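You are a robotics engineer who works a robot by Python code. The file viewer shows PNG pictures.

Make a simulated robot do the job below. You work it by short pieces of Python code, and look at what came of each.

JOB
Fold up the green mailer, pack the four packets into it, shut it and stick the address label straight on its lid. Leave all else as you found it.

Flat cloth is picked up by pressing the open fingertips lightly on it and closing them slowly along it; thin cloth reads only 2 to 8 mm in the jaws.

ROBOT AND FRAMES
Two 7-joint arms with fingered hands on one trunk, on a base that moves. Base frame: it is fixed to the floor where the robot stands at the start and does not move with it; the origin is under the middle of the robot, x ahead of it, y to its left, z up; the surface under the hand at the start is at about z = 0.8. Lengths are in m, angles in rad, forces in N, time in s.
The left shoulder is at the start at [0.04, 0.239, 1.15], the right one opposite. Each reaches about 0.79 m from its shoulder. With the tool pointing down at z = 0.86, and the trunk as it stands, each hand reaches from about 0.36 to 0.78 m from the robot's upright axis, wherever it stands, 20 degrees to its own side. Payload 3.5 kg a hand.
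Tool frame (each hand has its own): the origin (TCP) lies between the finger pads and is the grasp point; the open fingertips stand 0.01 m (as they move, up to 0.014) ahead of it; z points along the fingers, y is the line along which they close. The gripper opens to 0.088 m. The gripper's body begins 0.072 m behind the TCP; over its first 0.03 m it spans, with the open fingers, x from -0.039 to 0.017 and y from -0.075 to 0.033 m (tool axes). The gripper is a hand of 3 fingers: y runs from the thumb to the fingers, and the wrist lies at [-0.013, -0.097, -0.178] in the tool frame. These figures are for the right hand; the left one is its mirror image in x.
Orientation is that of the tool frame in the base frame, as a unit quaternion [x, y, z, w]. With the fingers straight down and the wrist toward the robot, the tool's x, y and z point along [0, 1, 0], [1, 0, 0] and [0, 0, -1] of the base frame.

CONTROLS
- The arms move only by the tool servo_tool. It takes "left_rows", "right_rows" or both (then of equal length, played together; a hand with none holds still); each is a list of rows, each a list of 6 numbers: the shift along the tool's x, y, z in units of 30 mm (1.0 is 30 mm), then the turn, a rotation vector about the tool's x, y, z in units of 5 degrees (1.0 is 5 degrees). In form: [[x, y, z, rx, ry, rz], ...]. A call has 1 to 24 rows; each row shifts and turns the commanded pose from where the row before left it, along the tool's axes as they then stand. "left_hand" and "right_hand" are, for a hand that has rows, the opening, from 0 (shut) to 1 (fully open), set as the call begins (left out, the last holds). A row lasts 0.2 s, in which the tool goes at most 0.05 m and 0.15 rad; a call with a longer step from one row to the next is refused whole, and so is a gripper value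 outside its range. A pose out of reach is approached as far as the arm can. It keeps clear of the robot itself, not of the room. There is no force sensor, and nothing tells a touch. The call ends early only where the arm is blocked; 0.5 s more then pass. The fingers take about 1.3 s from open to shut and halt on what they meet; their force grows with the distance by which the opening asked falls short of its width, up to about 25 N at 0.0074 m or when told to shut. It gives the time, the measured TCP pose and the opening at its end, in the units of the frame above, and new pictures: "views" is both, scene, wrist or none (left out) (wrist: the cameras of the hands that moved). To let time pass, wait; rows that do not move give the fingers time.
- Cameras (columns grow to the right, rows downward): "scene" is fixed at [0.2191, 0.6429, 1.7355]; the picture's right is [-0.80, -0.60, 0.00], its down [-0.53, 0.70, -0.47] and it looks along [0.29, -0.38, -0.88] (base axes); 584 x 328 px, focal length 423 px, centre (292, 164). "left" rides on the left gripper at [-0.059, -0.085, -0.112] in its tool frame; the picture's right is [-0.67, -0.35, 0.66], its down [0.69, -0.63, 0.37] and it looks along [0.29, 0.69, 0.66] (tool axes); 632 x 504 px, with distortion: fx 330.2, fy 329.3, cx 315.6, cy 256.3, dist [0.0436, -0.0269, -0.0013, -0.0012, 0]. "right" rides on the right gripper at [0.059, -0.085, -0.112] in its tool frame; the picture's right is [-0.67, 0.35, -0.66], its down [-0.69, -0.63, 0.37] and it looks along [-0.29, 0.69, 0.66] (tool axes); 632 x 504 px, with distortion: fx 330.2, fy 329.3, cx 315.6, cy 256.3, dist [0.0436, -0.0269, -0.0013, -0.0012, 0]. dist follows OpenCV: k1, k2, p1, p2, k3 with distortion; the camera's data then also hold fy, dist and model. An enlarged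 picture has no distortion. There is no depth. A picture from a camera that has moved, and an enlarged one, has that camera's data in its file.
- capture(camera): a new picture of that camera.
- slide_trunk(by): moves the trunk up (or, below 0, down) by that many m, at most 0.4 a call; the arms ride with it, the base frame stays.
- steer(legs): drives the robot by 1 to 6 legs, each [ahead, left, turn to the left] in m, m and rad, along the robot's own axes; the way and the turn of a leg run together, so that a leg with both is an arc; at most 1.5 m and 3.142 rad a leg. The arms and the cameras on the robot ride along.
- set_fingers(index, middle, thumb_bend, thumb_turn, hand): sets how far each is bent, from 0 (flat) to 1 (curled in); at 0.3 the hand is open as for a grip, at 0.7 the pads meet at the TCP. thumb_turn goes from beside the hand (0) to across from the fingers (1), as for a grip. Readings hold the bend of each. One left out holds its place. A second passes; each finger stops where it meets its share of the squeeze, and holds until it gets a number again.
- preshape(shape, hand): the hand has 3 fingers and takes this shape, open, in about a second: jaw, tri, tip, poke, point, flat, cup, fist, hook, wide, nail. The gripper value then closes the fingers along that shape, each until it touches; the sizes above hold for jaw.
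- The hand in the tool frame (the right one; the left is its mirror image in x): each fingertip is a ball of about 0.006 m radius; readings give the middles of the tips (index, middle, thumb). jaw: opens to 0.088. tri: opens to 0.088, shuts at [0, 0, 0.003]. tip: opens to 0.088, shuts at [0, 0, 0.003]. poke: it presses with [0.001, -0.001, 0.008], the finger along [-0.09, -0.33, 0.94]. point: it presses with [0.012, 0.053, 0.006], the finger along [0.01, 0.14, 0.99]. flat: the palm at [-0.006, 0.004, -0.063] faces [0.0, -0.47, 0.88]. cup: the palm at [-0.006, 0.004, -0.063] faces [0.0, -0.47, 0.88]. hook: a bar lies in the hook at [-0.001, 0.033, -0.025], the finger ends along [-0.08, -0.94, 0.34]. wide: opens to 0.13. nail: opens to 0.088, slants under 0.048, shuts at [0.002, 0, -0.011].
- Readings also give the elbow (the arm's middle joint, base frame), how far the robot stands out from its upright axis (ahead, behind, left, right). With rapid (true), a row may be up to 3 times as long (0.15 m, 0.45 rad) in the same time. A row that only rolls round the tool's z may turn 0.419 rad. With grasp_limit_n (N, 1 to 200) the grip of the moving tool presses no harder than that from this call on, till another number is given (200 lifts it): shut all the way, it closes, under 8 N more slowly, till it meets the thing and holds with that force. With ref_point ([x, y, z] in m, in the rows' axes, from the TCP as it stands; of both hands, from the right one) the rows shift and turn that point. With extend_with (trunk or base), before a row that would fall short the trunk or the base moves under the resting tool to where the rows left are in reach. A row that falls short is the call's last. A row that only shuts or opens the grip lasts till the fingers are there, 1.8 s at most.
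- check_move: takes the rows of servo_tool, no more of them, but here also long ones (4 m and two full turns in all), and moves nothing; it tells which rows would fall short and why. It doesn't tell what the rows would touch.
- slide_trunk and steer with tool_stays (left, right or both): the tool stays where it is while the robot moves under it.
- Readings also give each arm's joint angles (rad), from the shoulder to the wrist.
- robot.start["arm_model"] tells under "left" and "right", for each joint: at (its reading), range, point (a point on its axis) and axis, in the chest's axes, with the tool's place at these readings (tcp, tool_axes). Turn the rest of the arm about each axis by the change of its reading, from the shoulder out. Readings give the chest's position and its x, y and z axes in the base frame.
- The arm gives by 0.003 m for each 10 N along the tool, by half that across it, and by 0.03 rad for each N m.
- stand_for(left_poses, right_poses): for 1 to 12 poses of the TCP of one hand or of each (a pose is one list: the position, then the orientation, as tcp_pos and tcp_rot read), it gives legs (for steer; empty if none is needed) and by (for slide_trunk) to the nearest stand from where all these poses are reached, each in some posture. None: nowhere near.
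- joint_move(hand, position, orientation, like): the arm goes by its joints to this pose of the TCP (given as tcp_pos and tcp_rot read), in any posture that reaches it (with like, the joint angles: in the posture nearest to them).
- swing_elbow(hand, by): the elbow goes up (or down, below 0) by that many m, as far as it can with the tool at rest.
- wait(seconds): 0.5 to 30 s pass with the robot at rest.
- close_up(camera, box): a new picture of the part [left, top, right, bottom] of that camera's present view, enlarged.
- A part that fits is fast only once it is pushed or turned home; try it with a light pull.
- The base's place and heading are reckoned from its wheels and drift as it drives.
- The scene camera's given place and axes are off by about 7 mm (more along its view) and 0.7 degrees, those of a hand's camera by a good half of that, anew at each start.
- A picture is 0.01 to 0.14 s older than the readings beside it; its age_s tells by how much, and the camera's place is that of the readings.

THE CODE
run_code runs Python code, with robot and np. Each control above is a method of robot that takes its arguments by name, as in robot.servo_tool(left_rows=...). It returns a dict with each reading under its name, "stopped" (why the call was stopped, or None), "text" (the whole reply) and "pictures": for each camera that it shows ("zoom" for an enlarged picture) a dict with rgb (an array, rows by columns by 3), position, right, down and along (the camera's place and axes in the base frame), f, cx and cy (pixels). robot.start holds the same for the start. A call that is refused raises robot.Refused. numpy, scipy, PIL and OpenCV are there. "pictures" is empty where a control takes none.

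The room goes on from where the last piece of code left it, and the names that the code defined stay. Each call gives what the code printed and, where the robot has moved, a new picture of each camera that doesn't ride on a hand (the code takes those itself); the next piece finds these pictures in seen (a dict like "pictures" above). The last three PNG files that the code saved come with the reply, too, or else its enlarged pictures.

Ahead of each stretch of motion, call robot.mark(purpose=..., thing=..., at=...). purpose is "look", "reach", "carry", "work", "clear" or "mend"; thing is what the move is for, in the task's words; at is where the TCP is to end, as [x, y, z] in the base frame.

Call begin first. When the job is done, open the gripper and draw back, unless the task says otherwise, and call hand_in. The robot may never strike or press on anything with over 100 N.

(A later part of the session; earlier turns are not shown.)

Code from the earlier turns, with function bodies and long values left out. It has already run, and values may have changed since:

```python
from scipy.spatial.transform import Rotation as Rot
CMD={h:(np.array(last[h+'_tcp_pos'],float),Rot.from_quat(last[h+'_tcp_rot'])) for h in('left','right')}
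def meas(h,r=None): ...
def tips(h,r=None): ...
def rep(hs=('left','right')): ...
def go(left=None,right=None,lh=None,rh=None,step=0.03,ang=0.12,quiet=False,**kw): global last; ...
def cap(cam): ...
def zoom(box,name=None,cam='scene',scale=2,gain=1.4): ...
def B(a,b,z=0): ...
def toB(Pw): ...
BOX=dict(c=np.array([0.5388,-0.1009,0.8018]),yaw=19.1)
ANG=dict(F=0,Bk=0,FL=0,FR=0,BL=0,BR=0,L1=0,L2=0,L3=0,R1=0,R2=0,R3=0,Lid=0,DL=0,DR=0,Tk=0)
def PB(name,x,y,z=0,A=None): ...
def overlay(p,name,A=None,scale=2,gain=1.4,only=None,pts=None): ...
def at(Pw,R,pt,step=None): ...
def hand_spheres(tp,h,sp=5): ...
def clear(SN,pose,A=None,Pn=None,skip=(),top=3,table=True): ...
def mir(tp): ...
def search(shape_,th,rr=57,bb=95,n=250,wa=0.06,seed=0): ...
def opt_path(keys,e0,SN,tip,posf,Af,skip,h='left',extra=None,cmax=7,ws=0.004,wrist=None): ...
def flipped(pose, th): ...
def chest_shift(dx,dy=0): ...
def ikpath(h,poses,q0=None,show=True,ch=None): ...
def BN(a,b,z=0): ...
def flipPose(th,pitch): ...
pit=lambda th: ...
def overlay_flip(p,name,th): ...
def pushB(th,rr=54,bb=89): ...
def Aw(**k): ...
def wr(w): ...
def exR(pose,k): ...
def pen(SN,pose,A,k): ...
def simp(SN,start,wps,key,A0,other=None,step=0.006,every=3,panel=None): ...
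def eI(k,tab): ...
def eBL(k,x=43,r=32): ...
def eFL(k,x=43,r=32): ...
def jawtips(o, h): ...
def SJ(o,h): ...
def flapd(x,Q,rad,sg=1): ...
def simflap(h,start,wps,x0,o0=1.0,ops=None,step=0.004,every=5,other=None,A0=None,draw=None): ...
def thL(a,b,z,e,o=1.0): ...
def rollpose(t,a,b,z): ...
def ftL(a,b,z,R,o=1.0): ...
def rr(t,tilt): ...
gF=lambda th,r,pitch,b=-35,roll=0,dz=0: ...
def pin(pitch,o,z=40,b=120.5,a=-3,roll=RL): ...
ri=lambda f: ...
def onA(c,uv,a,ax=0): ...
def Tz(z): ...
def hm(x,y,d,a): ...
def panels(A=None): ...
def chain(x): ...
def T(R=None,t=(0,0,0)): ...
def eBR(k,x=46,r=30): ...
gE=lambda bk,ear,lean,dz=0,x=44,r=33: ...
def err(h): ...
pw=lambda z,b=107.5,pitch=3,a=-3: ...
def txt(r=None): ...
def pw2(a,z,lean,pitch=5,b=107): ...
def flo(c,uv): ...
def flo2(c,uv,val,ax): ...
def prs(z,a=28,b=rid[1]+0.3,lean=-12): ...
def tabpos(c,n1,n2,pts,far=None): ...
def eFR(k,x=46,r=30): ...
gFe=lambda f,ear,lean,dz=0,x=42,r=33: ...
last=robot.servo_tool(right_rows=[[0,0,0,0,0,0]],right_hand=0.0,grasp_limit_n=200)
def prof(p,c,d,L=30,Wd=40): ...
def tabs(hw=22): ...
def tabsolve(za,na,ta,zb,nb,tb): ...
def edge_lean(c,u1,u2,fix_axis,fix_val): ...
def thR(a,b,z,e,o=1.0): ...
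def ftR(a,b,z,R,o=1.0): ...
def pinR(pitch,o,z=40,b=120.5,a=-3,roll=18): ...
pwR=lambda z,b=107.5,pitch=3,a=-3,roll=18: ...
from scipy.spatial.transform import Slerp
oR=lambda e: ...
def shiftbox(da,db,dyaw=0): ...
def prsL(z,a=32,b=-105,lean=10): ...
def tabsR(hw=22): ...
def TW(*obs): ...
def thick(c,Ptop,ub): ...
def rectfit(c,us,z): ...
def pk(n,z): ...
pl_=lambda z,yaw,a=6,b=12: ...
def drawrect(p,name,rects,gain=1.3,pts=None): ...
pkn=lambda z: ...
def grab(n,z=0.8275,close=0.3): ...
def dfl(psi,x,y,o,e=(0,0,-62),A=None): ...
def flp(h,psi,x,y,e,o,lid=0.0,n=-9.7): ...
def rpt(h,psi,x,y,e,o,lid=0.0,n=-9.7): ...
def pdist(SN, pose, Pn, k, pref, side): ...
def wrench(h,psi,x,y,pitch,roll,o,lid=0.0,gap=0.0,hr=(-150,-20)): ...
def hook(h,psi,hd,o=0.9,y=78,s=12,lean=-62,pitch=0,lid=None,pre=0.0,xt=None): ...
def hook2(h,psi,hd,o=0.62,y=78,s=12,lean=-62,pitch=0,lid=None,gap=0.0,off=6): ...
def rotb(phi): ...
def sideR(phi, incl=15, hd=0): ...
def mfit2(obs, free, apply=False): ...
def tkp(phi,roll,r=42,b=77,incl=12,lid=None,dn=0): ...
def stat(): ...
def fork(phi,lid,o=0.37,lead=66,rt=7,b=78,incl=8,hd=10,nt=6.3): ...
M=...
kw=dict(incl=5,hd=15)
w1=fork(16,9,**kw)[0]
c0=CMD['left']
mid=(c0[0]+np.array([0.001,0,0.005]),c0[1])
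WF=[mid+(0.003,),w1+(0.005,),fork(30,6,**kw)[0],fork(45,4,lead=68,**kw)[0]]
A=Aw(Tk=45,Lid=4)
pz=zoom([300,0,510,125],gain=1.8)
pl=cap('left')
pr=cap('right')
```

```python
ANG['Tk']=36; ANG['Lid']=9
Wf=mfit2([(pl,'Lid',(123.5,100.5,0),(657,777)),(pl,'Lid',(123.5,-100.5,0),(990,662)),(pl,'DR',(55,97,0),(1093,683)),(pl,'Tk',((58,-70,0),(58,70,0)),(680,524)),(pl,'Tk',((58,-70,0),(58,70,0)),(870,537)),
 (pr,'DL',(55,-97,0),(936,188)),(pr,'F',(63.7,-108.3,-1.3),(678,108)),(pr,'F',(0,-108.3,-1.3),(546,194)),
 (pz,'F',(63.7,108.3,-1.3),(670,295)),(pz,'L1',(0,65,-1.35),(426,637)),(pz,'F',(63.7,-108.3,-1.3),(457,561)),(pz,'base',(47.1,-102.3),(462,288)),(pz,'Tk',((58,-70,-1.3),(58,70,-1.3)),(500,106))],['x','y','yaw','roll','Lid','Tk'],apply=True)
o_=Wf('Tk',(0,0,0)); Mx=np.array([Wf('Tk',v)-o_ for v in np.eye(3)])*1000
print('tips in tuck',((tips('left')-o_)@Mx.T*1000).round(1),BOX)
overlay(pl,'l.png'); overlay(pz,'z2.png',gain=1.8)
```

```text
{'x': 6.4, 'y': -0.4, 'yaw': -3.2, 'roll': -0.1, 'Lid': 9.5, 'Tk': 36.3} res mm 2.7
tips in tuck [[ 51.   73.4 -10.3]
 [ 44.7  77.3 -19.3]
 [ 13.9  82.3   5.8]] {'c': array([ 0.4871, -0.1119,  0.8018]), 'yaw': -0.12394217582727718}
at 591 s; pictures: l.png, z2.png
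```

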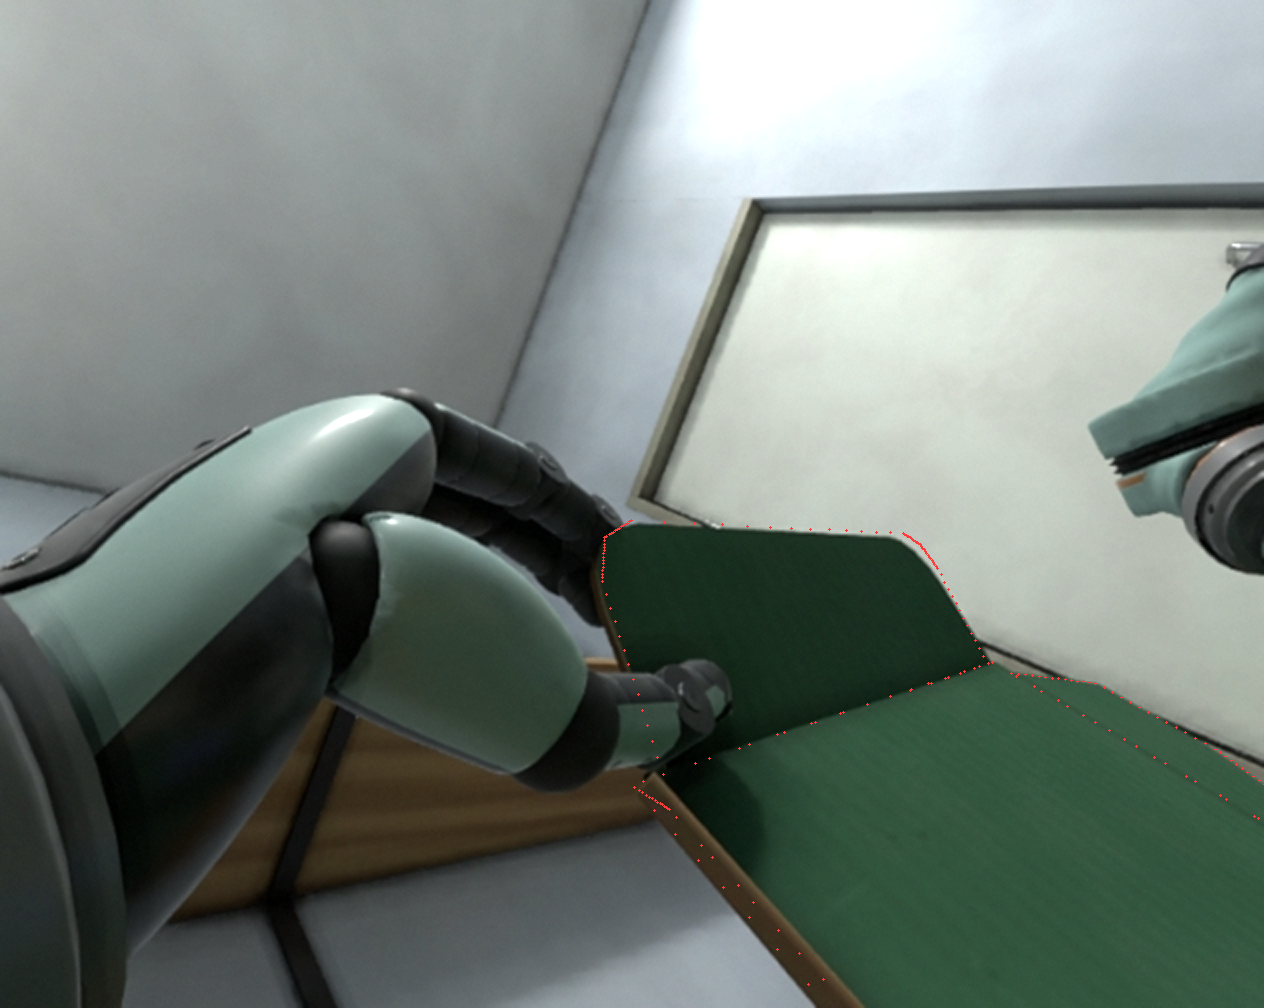

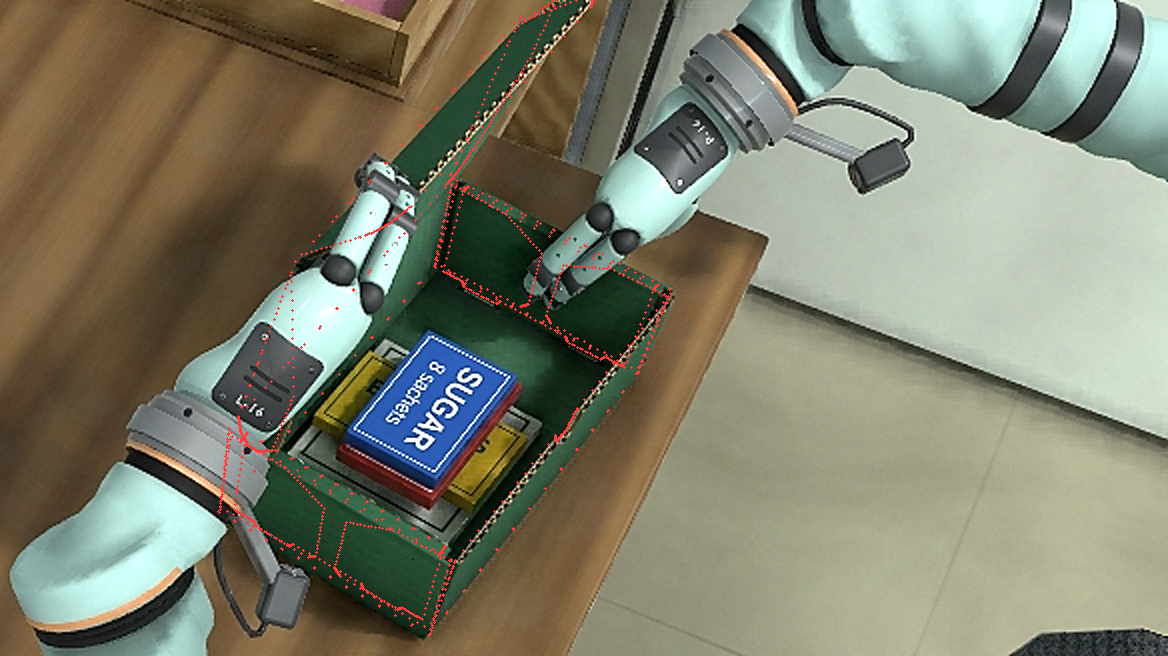

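```python
def tkp2(phi,lid,lead=0,r=42,b=77,incl=10,hd=12):
    A=Aw(Tk=phi,Lid=lid); q=PB('Tk',r,b,-1.35,A); R=sideR(phi+lid-1.5+lead,incl,hd)
    return at(B(*q),R,np.array([0.002,0,0.003]))[:2],A
kw=dict(incl=6,hd=17,rt=8,b=79)
WF=[fork(52,7,lead=68,**kw)[0],fork(66,6,lead=66,**kw)[0]]
for (phi,lid),w in zip([(50,7),(63,6)],WF): print(toB(w[0]).round(),clear(SJ(0.37,'left'),w,Aw(Tk=phi,Lid=lid),skip=[('th2','Tk'),('idx3','Tk')],top=3))
for phi,lid,lead in [(64,6,25),(66,5,12),(75,4,8),(86,3,4)]:
    w,A=tkp2(phi,lid,lead); print(phi,toB(w[0]).round(),clear(SJ(0.03,'left'),w,A,skip=[('th2','Tk'),('idx3','Tk'),('mid3','Tk')],top=3))
print(toB(CMD['left'][0]).round())
go(left=WF,step=0.005,ang=0.09,quiet=True); stat()
A=Aw(Tk=63,Lid=6)
pl=cap('left'); overlay(pl,'l.png',A)
pr=cap('right'); overlay(pr,'r.png',A)
```

```text
[ 31.  78. 206.] [(-0.5, 'idx2', 'Tk'), (2.9, 'th2', 'Lid'), (6.6, 'th1', 'DL')]
[ 31.  77. 201.] [(-0.4, 'th1', 'Tk'), (2.6, 'th2', 'Lid'), (4.8, 'th1', 'DL')]
64 [ 16.  79. 206.] [(3.7, 'th1', 'Tk'), (23.9, 'thb', 'DL'), (33.8, 'th2', 'Lid')]
66 [ 18.  79. 206.] [(4.5, 'th1', 'Tk'), (25.9, 'thb', 'DL'), (31.8, 'mid3', 'Lid')]
75 [ 19.  79. 200.] [(4.0, 'th1', 'Tk'), (20.9, 'thb', 'DL'), (31.1, 'mid3', 'Lid')]
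86 [ 20.  79. 193.] [(3.4, 'th1', 'Tk'), (14.1, 'thb', 'DL'), (30.4, 'mid3', 'Lid')]
[ 31.  81. 210.]
err [1.4 2.8 1.3] tips [[14.2, 70.3, 217.0], [27.3, 73.4, 221.9], [42.2, 81.9, 188.6]] [0.52, 0.59, 0.59, 0.99]
at 592 s; pictures: scene, l.png, r.png
```

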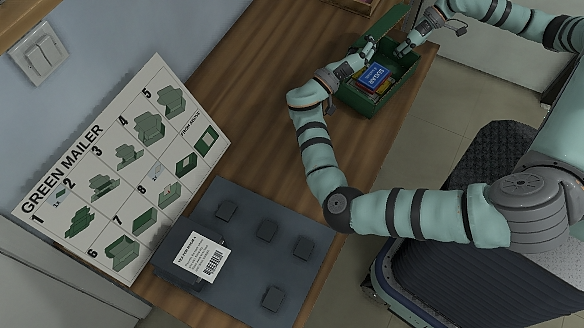

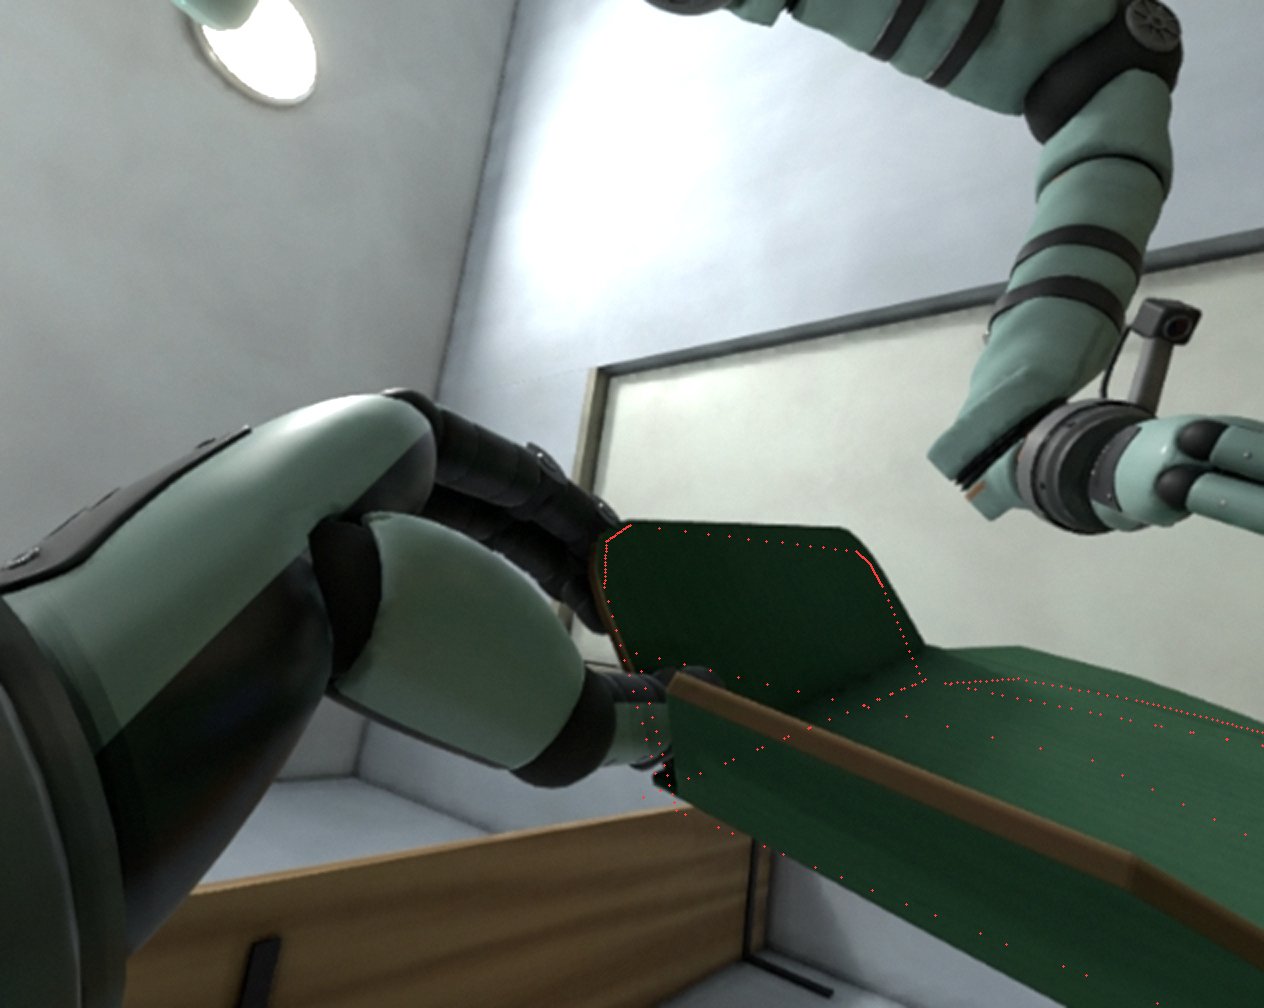

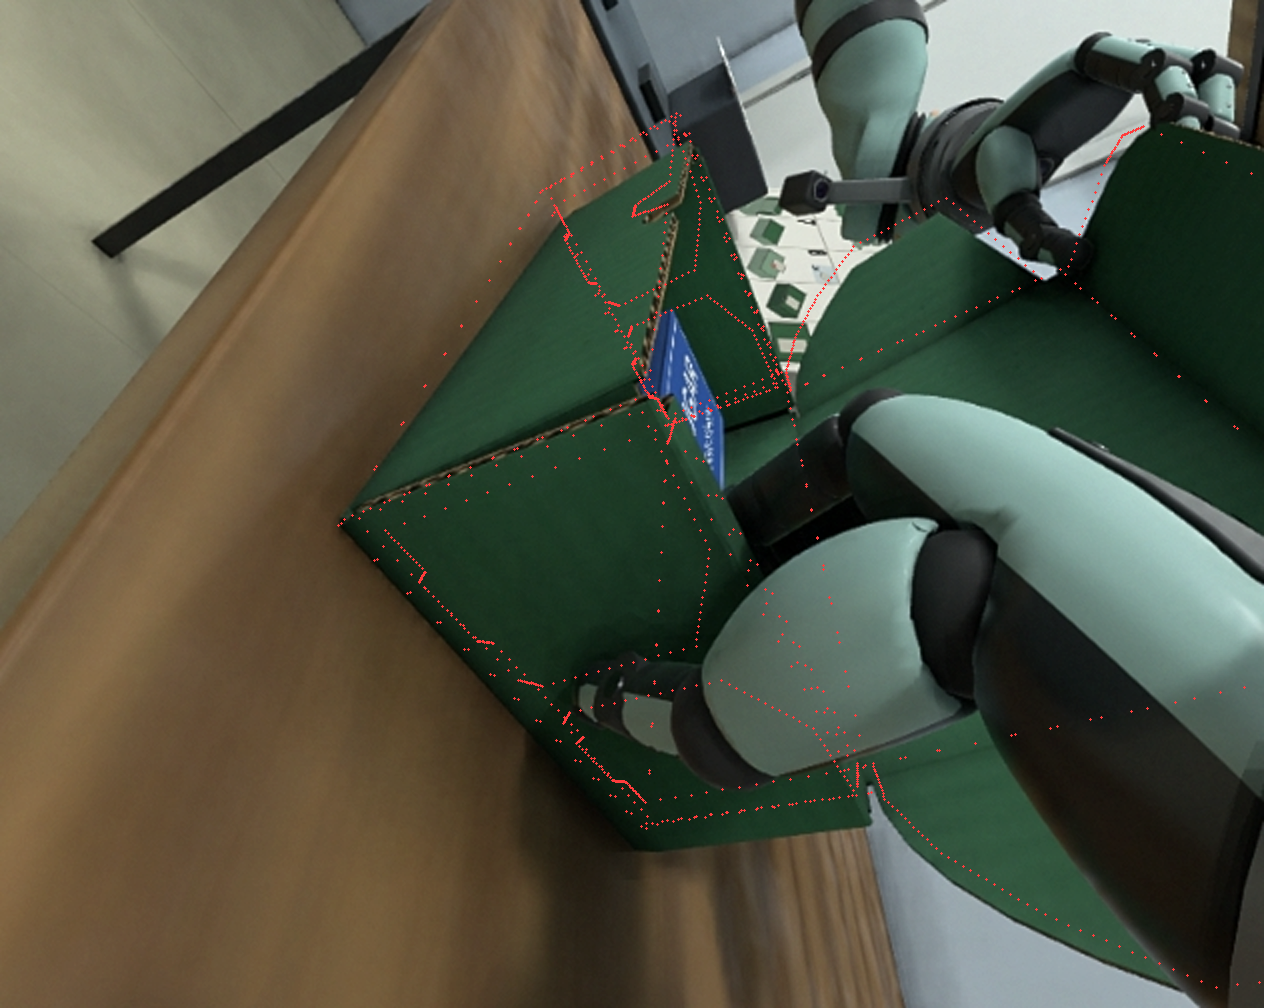

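```python
pz=zoom([300,0,510,125],'z1.png',gain=1.8)
ANG['Tk']=52; ANG['Lid']=12
Wf=mfit2([(pl,'Lid',(123.5,-100.5,0),(927,646)),(pl,'DR',(55,97,0),(1020,647)),(pl,'Tk',((58,-70,0),(58,70,0)),(680,521)),(pl,'Tk',((58,-70,0),(58,70,0)),(830,527)),(pl,'DL',(55,-97,-2.7),(668,693)),(pl,'DL',(55,-53.6,-2.7),(1130,890)),
 (pr,'DL',(55,-97,0),(944,212)),(pr,'F',(63.7,-108.3,-1.3),(692,143)),(pr,'F',(0,-108.3,-1.3),(571,219)),(pr,'F',(0,108.3,-1.3),(345,520)),(pr,'Lid',(0,100.5,0),(797,413))],['x','y','yaw','Lid','Tk','DL'],apply=True)
o_=Wf('Tk',(0,0,0)); Mx=np.array([Wf('Tk',v)-o_ for v in np.eye(3)])*1000
print('tips in tuck',((tips('left')-o_)@Mx.T*1000).round(1),BOX)
overlay(pl,'l.png'); overlay(pz,'z2.png',gain=1.8)
```

```text
{'x': 6.8, 'y': -2.3, 'yaw': -3.4, 'Lid': 12.4, 'Tk': 54.0, 'DL': 42.3} res mm 4.9
tips in tuck [[ 49.7  72.9 -10.1]
 [ 40.1  76.8 -20. ]
 [ 13.   86.2   4. ]] {'c': array([ 0.4939, -0.1142,  0.8018]), 'yaw': -3.5078188316418677}
at 592 s; pictures: z1.png, l.png, z2.png
```

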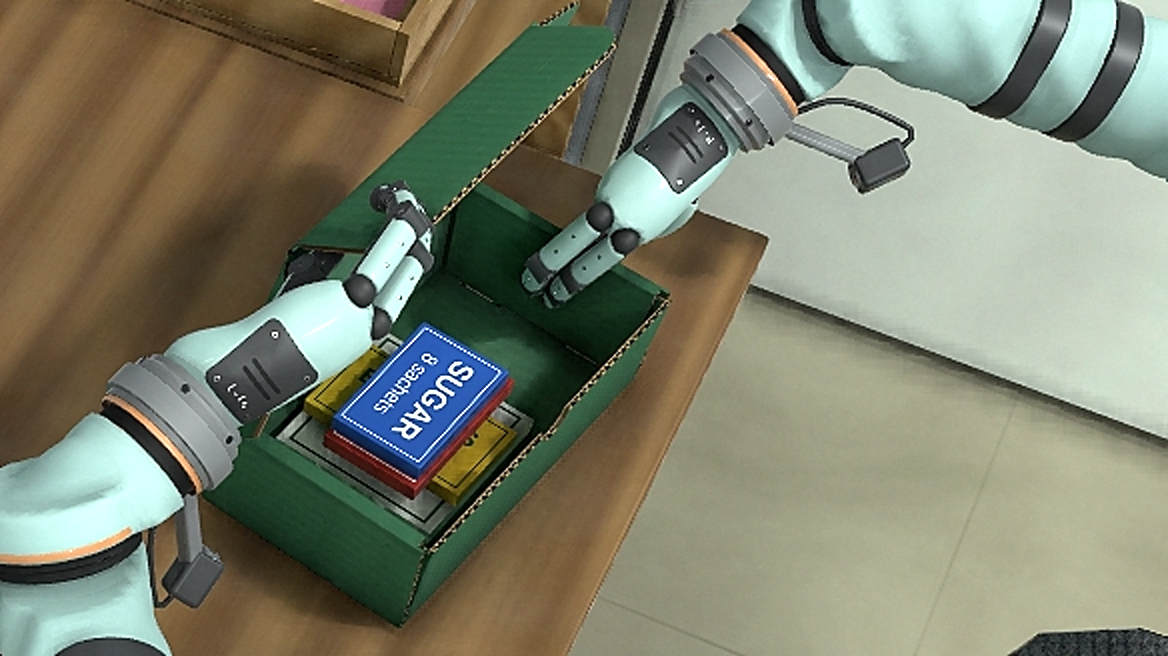

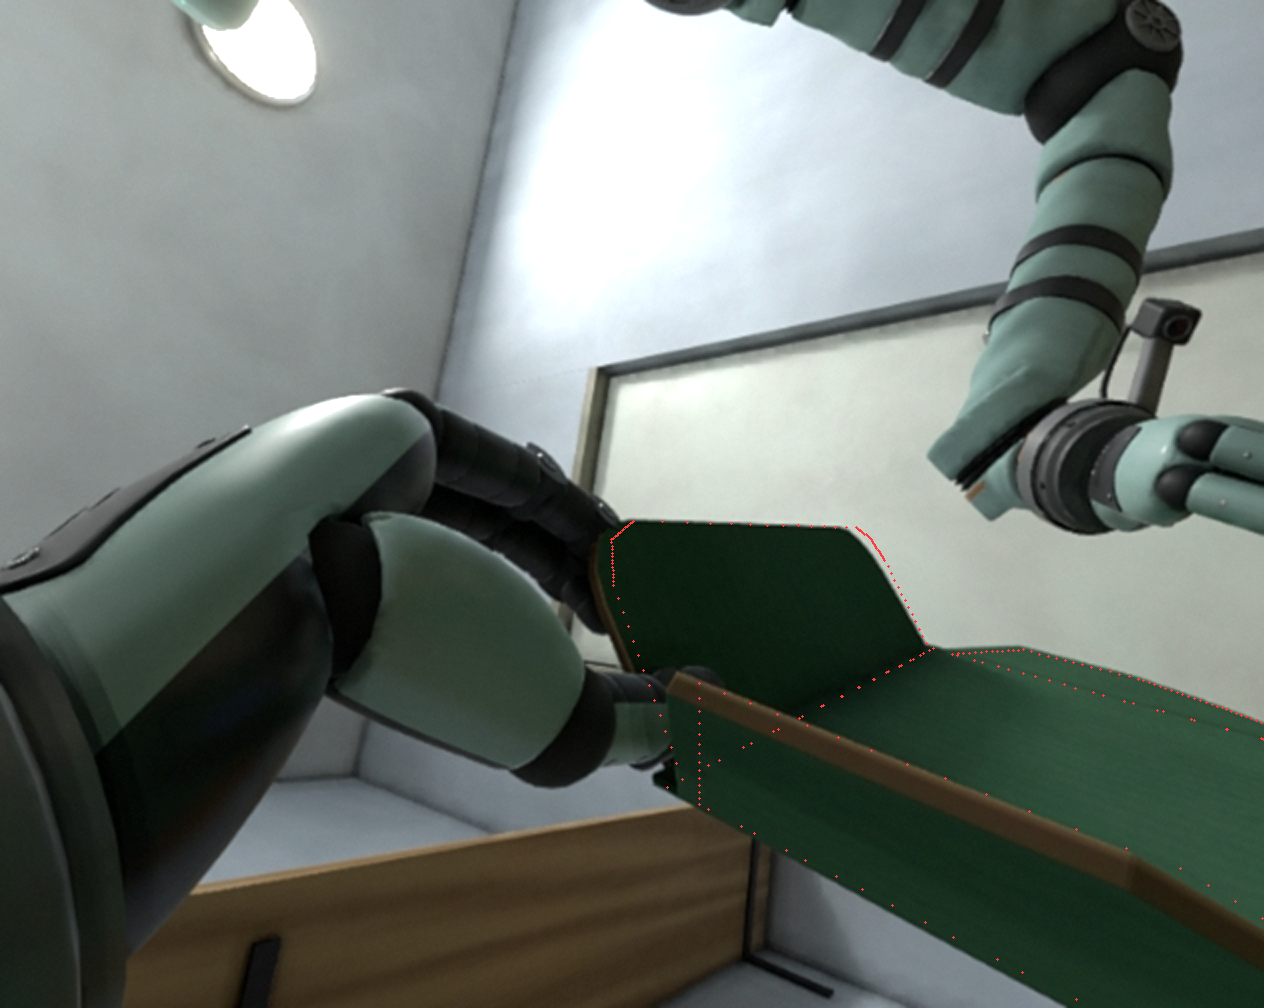

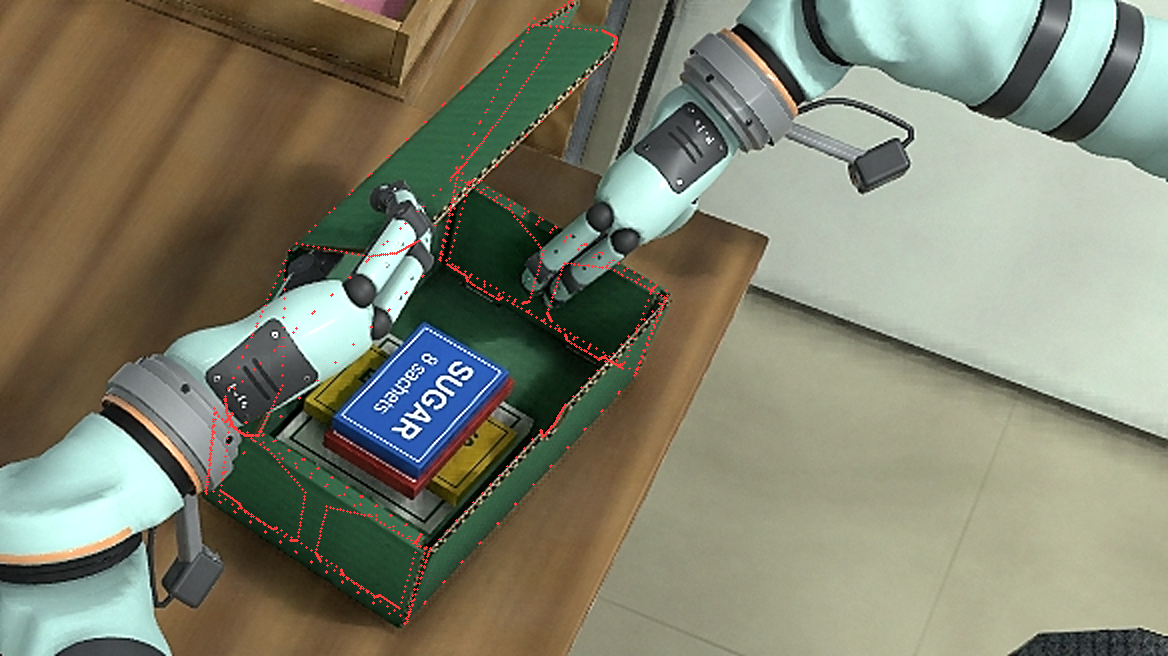

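```python
wP,A=tkp2(86,8,lead=2,r=41,b=79,incl=10,hd=15)
print('TCP now',toB(meas('left')[0]).round(),'pinch',toB(wP[0]).round(), clear(SJ(0.03,'left'),wP,A,skip=[('th2','Tk'),('idx3','Tk'),('mid3','Tk')],top=3))
def intk(w,o,A):
    M=panels(A)['Tk'][0]; return ((toB(w[0]+w[1].apply(jawtips(o,'left')))-M[:3,3])@M[:3,:3]).round().tolist()
for phi in (60,64,68): print(phi,intk(wP,0.37,Aw(Tk=phi,Lid=9)))
c0=CMD['left']; ix=jawtips(0.37,'left')[0]
i0=c0[0]+c0[1].apply(ix); i1=wP[0]+wP[1].apply(ix); sl=Slerp([0,1],Rot.concatenate([c0[1],wP[1]]))
print(toB(i0).round(),toB(i1).round(),toB(tips('left')[0]).round())
WR=[at(i0+(i1-i0)*min(1,1.4*t),sl(t),ix)[:2] for t in (0.25,0.5,0.75,1)]
for w,phi in zip(WR,(57,61,64,64)):
    A=Aw(Tk=phi,Lid=10); print(intk(w,0.37,A),clear(SJ(0.37,'left'),w,A,skip=[('idx3','Tk'),('mid3','Tk')],top=3))
```

```text
TCP now [ 21.  84. 203.] pinch [ 10.  81. 188.] [(3.8, 'th1', 'Tk'), (14.7, 'thb', 'DL'), (29.1, 'mid3', 'Lid')]
60 [[50.0, 71.0, -2.0], [38.0, 74.0, -8.0], [27.0, 81.0, 36.0]]
64 [[50.0, 71.0, -5.0], [37.0, 74.0, -11.0], [30.0, 81.0, 34.0]]
68 [[50.0, 71.0, -9.0], [36.0, 74.0, -13.0], [32.0, 81.0, 32.0]]
[  3.  68. 212.] [  5.  71. 209.] [  3.  73. 217.]
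[[51.0, 69.0, -3.0], [44.0, 71.0, -15.0], [12.0, 83.0, 16.0]] [(-0.2, 'idx2', 'Tk'), (8.1, 'th1', 'DL'), (11.3, 'th2', 'Lid')]
[[49.0, 70.0, -5.0], [40.0, 73.0, -15.0], [16.0, 83.0, 23.0]] [(2.9, 'idx2', 'Tk'), (10.0, 'th1', 'DL'), (17.8, 'th2', 'Lid')]
[[48.0, 71.0, -7.0], [36.0, 74.0, -15.0], [22.0, 82.0, 28.0]] [(6.2, 'idx2', 'Tk'), (9.5, 'thb', 'DL'), (25.0, 'th2', 'Lid')]
[[48.0, 71.0, -7.0], [35.0, 74.0, -12.0], [29.0, 81.0, 33.0]] [(7.1, 'idx2', 'Tk'), (12.4, 'thb', 'DL'), (31.1, 'mid3', 'Lid')]
at 592 s; pictures: none, as the robot has not moved
```

```python
robot.mark(purpose='work',thing="green mailer's tuck flap",at=[float(v) for v in wP[0]])
go(left=WR,step=0.008,ang=0.13,quiet=True); stat()
go(left=[wP],lh=0.0,quiet=True); stat(); rep(['right'])
A=Aw(Tk=84,Lid=9)
pz=zoom([300,0,510,125],gain=1.8); overlay(pz,'z2.png',A,gain=1.8)
pl=cap('left'); overlay(pl,'l.png',A)
pr=cap('right'); overlay(pr,'r.png',A)
```

```text
err [ 1.7 -0.3  1.9] tips [[5.1, 72.3, 211.2], [20.2, 75.2, 211.6], [12.8, 82.5, 167.2]] [0.55, 0.55, 0.56, 1.0]
err [ 1.5 -0.3  1.7] tips [[5.9, 73.3, 211.1], [19.4, 79.8, 201.6], [6.9, 82.3, 197.5]] [0.55, 0.66, 0.78, 1.0]
right tcp [ 0.4775 -0.2195  0.8328] err mm [1.  0.6 1.4] ang [-0.1 -0.  -0.1] w 0.0068 bend [0.7, 0.68, 0.67, 1.0]
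at 597 s; pictures: scene, z2.png, l.png, r.png
```

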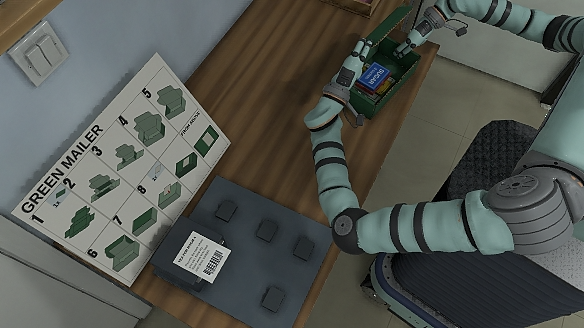

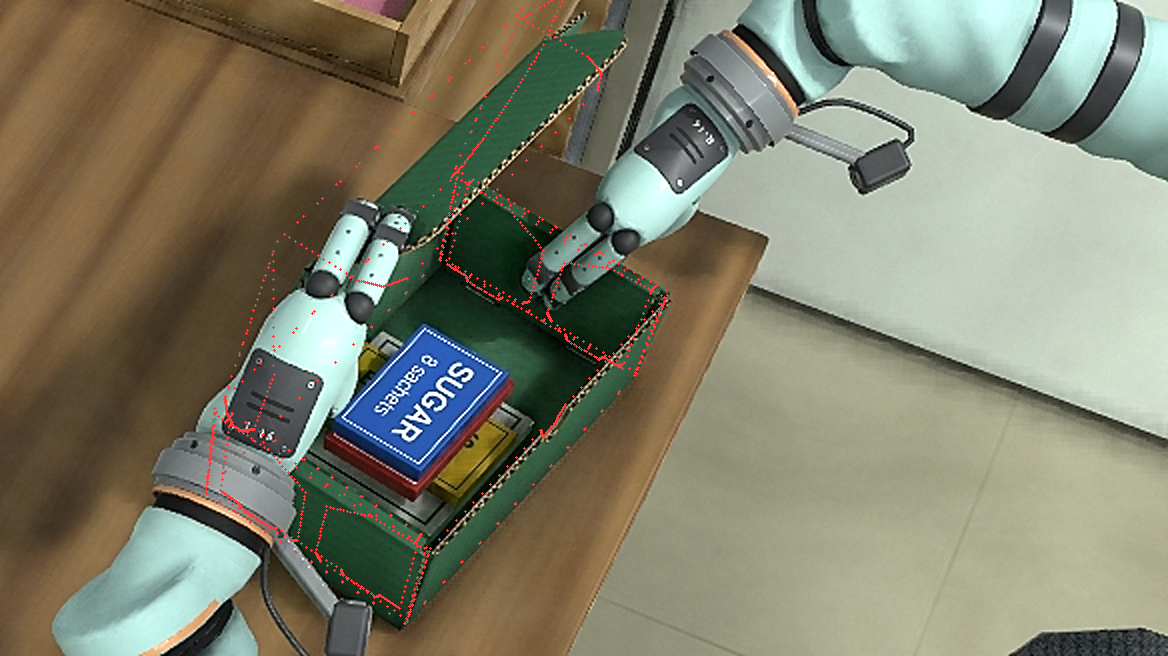

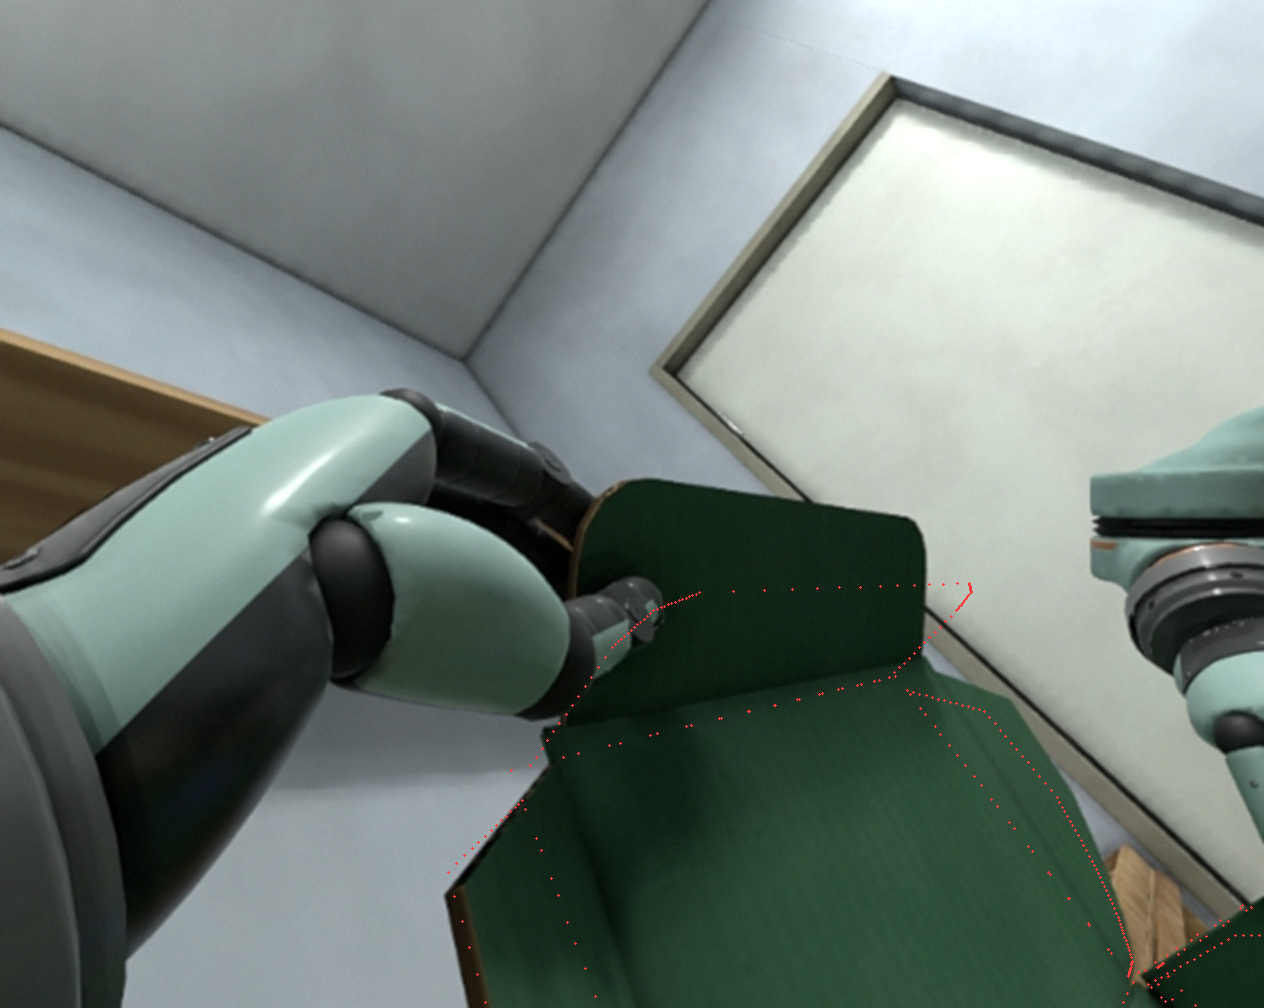

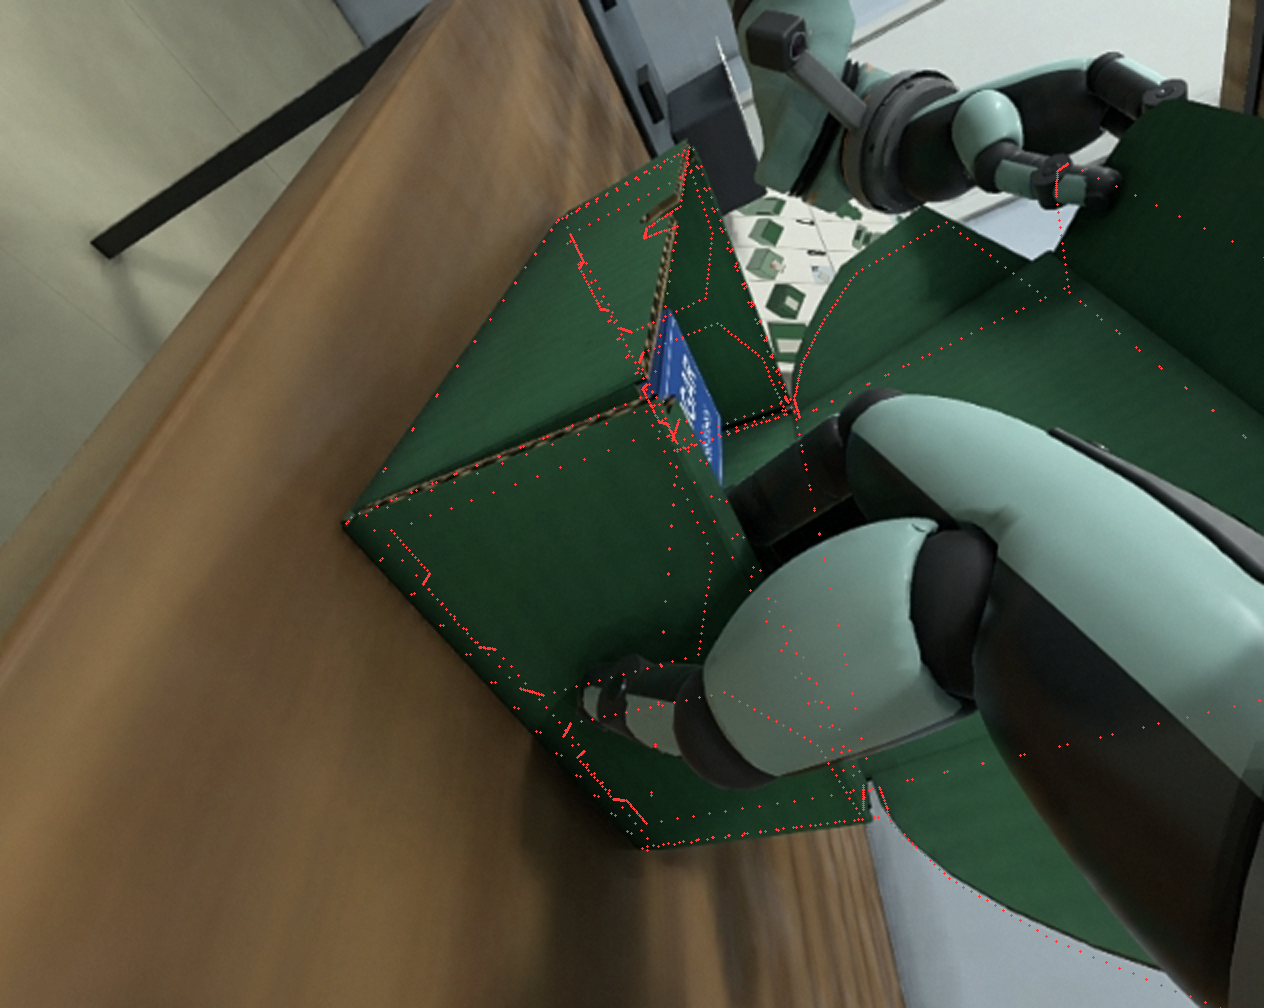

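```python
ANG['Tk']=45; ANG['Lid']=15
Wf=mfit2([(pl,'Lid',(123.5,-100.5,0),(923,654)),(pl,'Lid',(123.5,100.5,0),(545,731)),(pl,'DR',(55,97,0),(1004,699)),(pl,'Tk',((58,-70,0),(58,70,0)),(700,486)),(pl,'Tk',((58,-70,0),(58,70,0)),(880,513)),(pl,'DL',(55,-97,0),(464,888)),
 (pr,'DL',(55,-97,0),(923,207)),(pr,'F',(63.7,-108.3,-1.3),(689,142)),(pr,'F',(0,108.3,-1.3),(347,522)),(pr,'Lid',(123.5,100.5,0),(1050,252)),
 (pz,'F',(63.7,108.3,-1.3),(667,298)),(pz,'L1',(0,65,-1.35),(402,628)),(pz,'F',(63.7,-108.3,-1.3),(429,551)),(pz,'Tk',((58,-70,-1.3),(58,70,-1.3)),(520,149))],['x','y','yaw','Lid','Tk','DL'],apply=True)
o_=Wf('Tk',(0,0,0)); Mx=np.array([Wf('Tk',v)-o_ for v in np.eye(3)])*1000
print('tips in tuck',((tips('left')-o_)@Mx.T*1000).round(1),BOX)
overlay(pl,'l.png'); overlay(pz,'z2.png',gain=1.8)
```

```text
{'x': 0.3, 'y': 1.3, 'yaw': 0.3, 'Lid': 17.3, 'Tk': 40.9, 'DL': 37.6} res mm 1.8
tips in tuck [[37.7 71.9 -7.2]
 [21.2 78.3 -6.8]
 [29.4 80.9  3.5]] {'c': array([ 0.4942, -0.1129,  0.8018]), 'yaw': -3.1832873974722244}
at 597 s; pictures: l.png, z2.png
```

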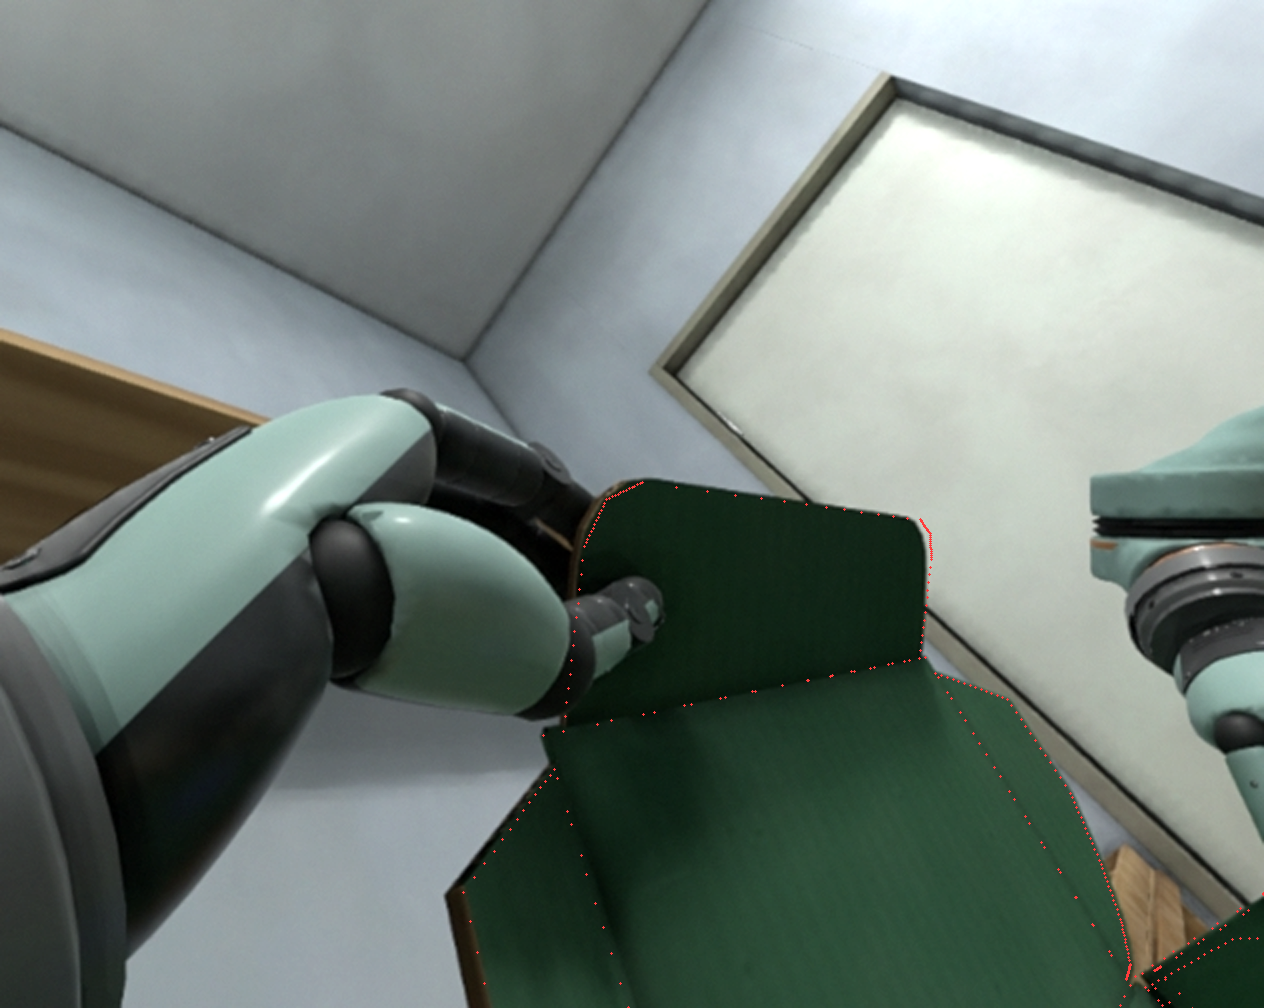

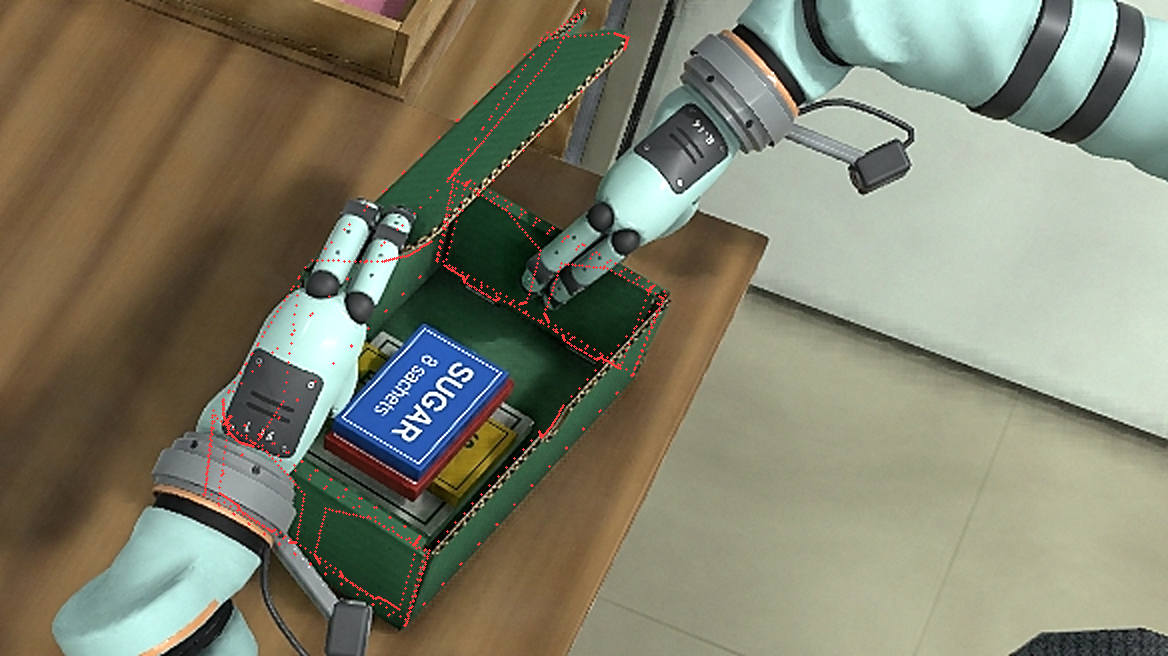

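```python
tp=tips('left'); Pm=(tp[2]+(tp[0]+tp[1])/2)/2; pm,Rm=meas('left'); off=Rm.inv().apply(Pm-CMD['left'][0]); print(off*1000,toB(Pm))
def tkp3(phi,lid,roll,dz=0,r=29.5,b=78.5):
    A=Aw(Tk=phi,Lid=lid); q=PB('Tk',r,b,-1.35,A)
    return at(B(q[0],q[1],q[2]-dz),sideR(roll,11,15),off)[:2],A
WQ=[]
for phi,lid,roll,dz in [(52,14,97,1.5),(65,11,101,2.5),(78,9,106,3),(90,7,110,3)]:
    w,A=tkp3(phi,lid,roll,dz); WQ.append(w); print(phi,toB(w[0]).round(),clear(SJ(0.03,'left'),w,A,skip=[('th','Tk'),('idx','Tk'),('mid','Tk')],top=3))
print(toB(CMD['left'][0]).round())
```

```text
[ 0.8358 13.9236 -0.5074] [  9.936   78.0253 201.9334]
52 [ 15.  81. 185.] [(7.9, 'thb', 'DL'), (11.8, 'mid3', 'Lid'), (36.2, 'palm', 'Tk')]
65 [ 20.  81. 180.] [(1.8, 'thb', 'DL'), (12.4, 'mid3', 'Lid'), (36.1, 'palm', 'Tk')]
78 [ 24.  81. 175.] [(-4.5, 'thb', 'DL'), (13.5, 'mid3', 'Lid'), (36.2, 'palm', 'Tk')]
90 [ 29.  82. 171.] [(-9.8, 'thb', 'DL'), (13.8, 'mid3', 'Lid'), (36.5, 'palm', 'Tk')]
[ 10.  80. 188.]
at 597 s; pictures: none, as the robot has not moved
```

```python
SNc=hand_spheres(np.array(last['left_fingertips']),'left')
def tkp3(phi,lid,roll,incl,hd,dz=0,r=29.5,b=78.5):
    A=Aw(Tk=phi,Lid=lid,DL=42); q=PB('Tk',r,b,-1.35,A)
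    return at(B(q[0],q[1],q[2]-dz),sideR(roll,incl,hd),off)[:2],A
for fin in [(105,18,30),(100,20,28),(105,15,35),(95,20,30)]:
    w,A=tkp3(88,8,*fin,dz=3); print(fin,toB(w[0]).round(),clear(SNc,w,A,skip=[('th2','Tk'),('idx3','Tk'),('mid3','Tk')],top=4))
ikpath('left',[w])
```

```text
(105, 18, 30) [ 24.  83. 171.] [(2.3, 'mid2', 'Tk'), (8.8, 'thb', 'DL'), (15.9, 'mid3', 'Lid'), (72.8, 'cam', 'L1')]
(100, 20, 28) [ 23.  83. 171.] [(1.8, 'mid2', 'Tk'), (10.4, 'thb', 'DL'), (16.1, 'mid3', 'Lid'), (78.3, 'cam', 'L1')]
(105, 15, 35) [ 24.  83. 171.] [(2.2, 'mid2', 'Tk'), (12.3, 'thb', 'DL'), (16.2, 'mid3', 'Lid'), (59.8, 'cam', 'L1')]
(95, 20, 30) [ 22.  82. 171.] [(1.2, 'mid2', 'Tk'), (14.8, 'thb', 'DL'), (16.5, 'mid3', 'Lid'), (76.0, 'cam', 'L1')]
  q [ 0.75  0.62 -0.81  1.65 -0.    0.41  0.62] e 0.000 m 0.86 elb [0.26 0.37 0.95]
at 597 s; pictures: none, as the robot has not moved
```

```python
WQ=[tkp3(*v)[0] for v in [(52,14,97,12,19,1.5),(65,11,99,14,23,2.5),(78,9,102,16,27,3),(90,8,104,17,30,3)]]
robot.mark(purpose='work',thing="green mailer's tuck flap",at=[float(v) for v in WQ[-1][0]])
go(left=WQ,step=0.0045,ang=0.08,quiet=True); stat(); rep(['right'])
A=Aw(Tk=86,Lid=9)
pz=zoom([300,0,510,125],gain=1.8); overlay(pz,'z2.png',A,gain=1.8)
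pl=cap('left'); overlay(pl,'l.png',A)
pr=cap('right'); overlay(pr,'r.png',A)
```

```text
err [-1.   0.9  5.4] tips [[17.7, 71.9, 191.7], [31.6, 78.0, 192.6], [20.7, 80.6, 181.7]] [0.58, 0.59, 0.71, 1.0]
right tcp [ 0.4772 -0.2192  0.8338] err mm [0.7 0.9 2.4] ang [-0.1 -0.  -0.1] w 0.0067 bend [0.7, 0.68, 0.67, 1.0]
at 599 s; pictures: scene, z2.png, l.png, r.png
```

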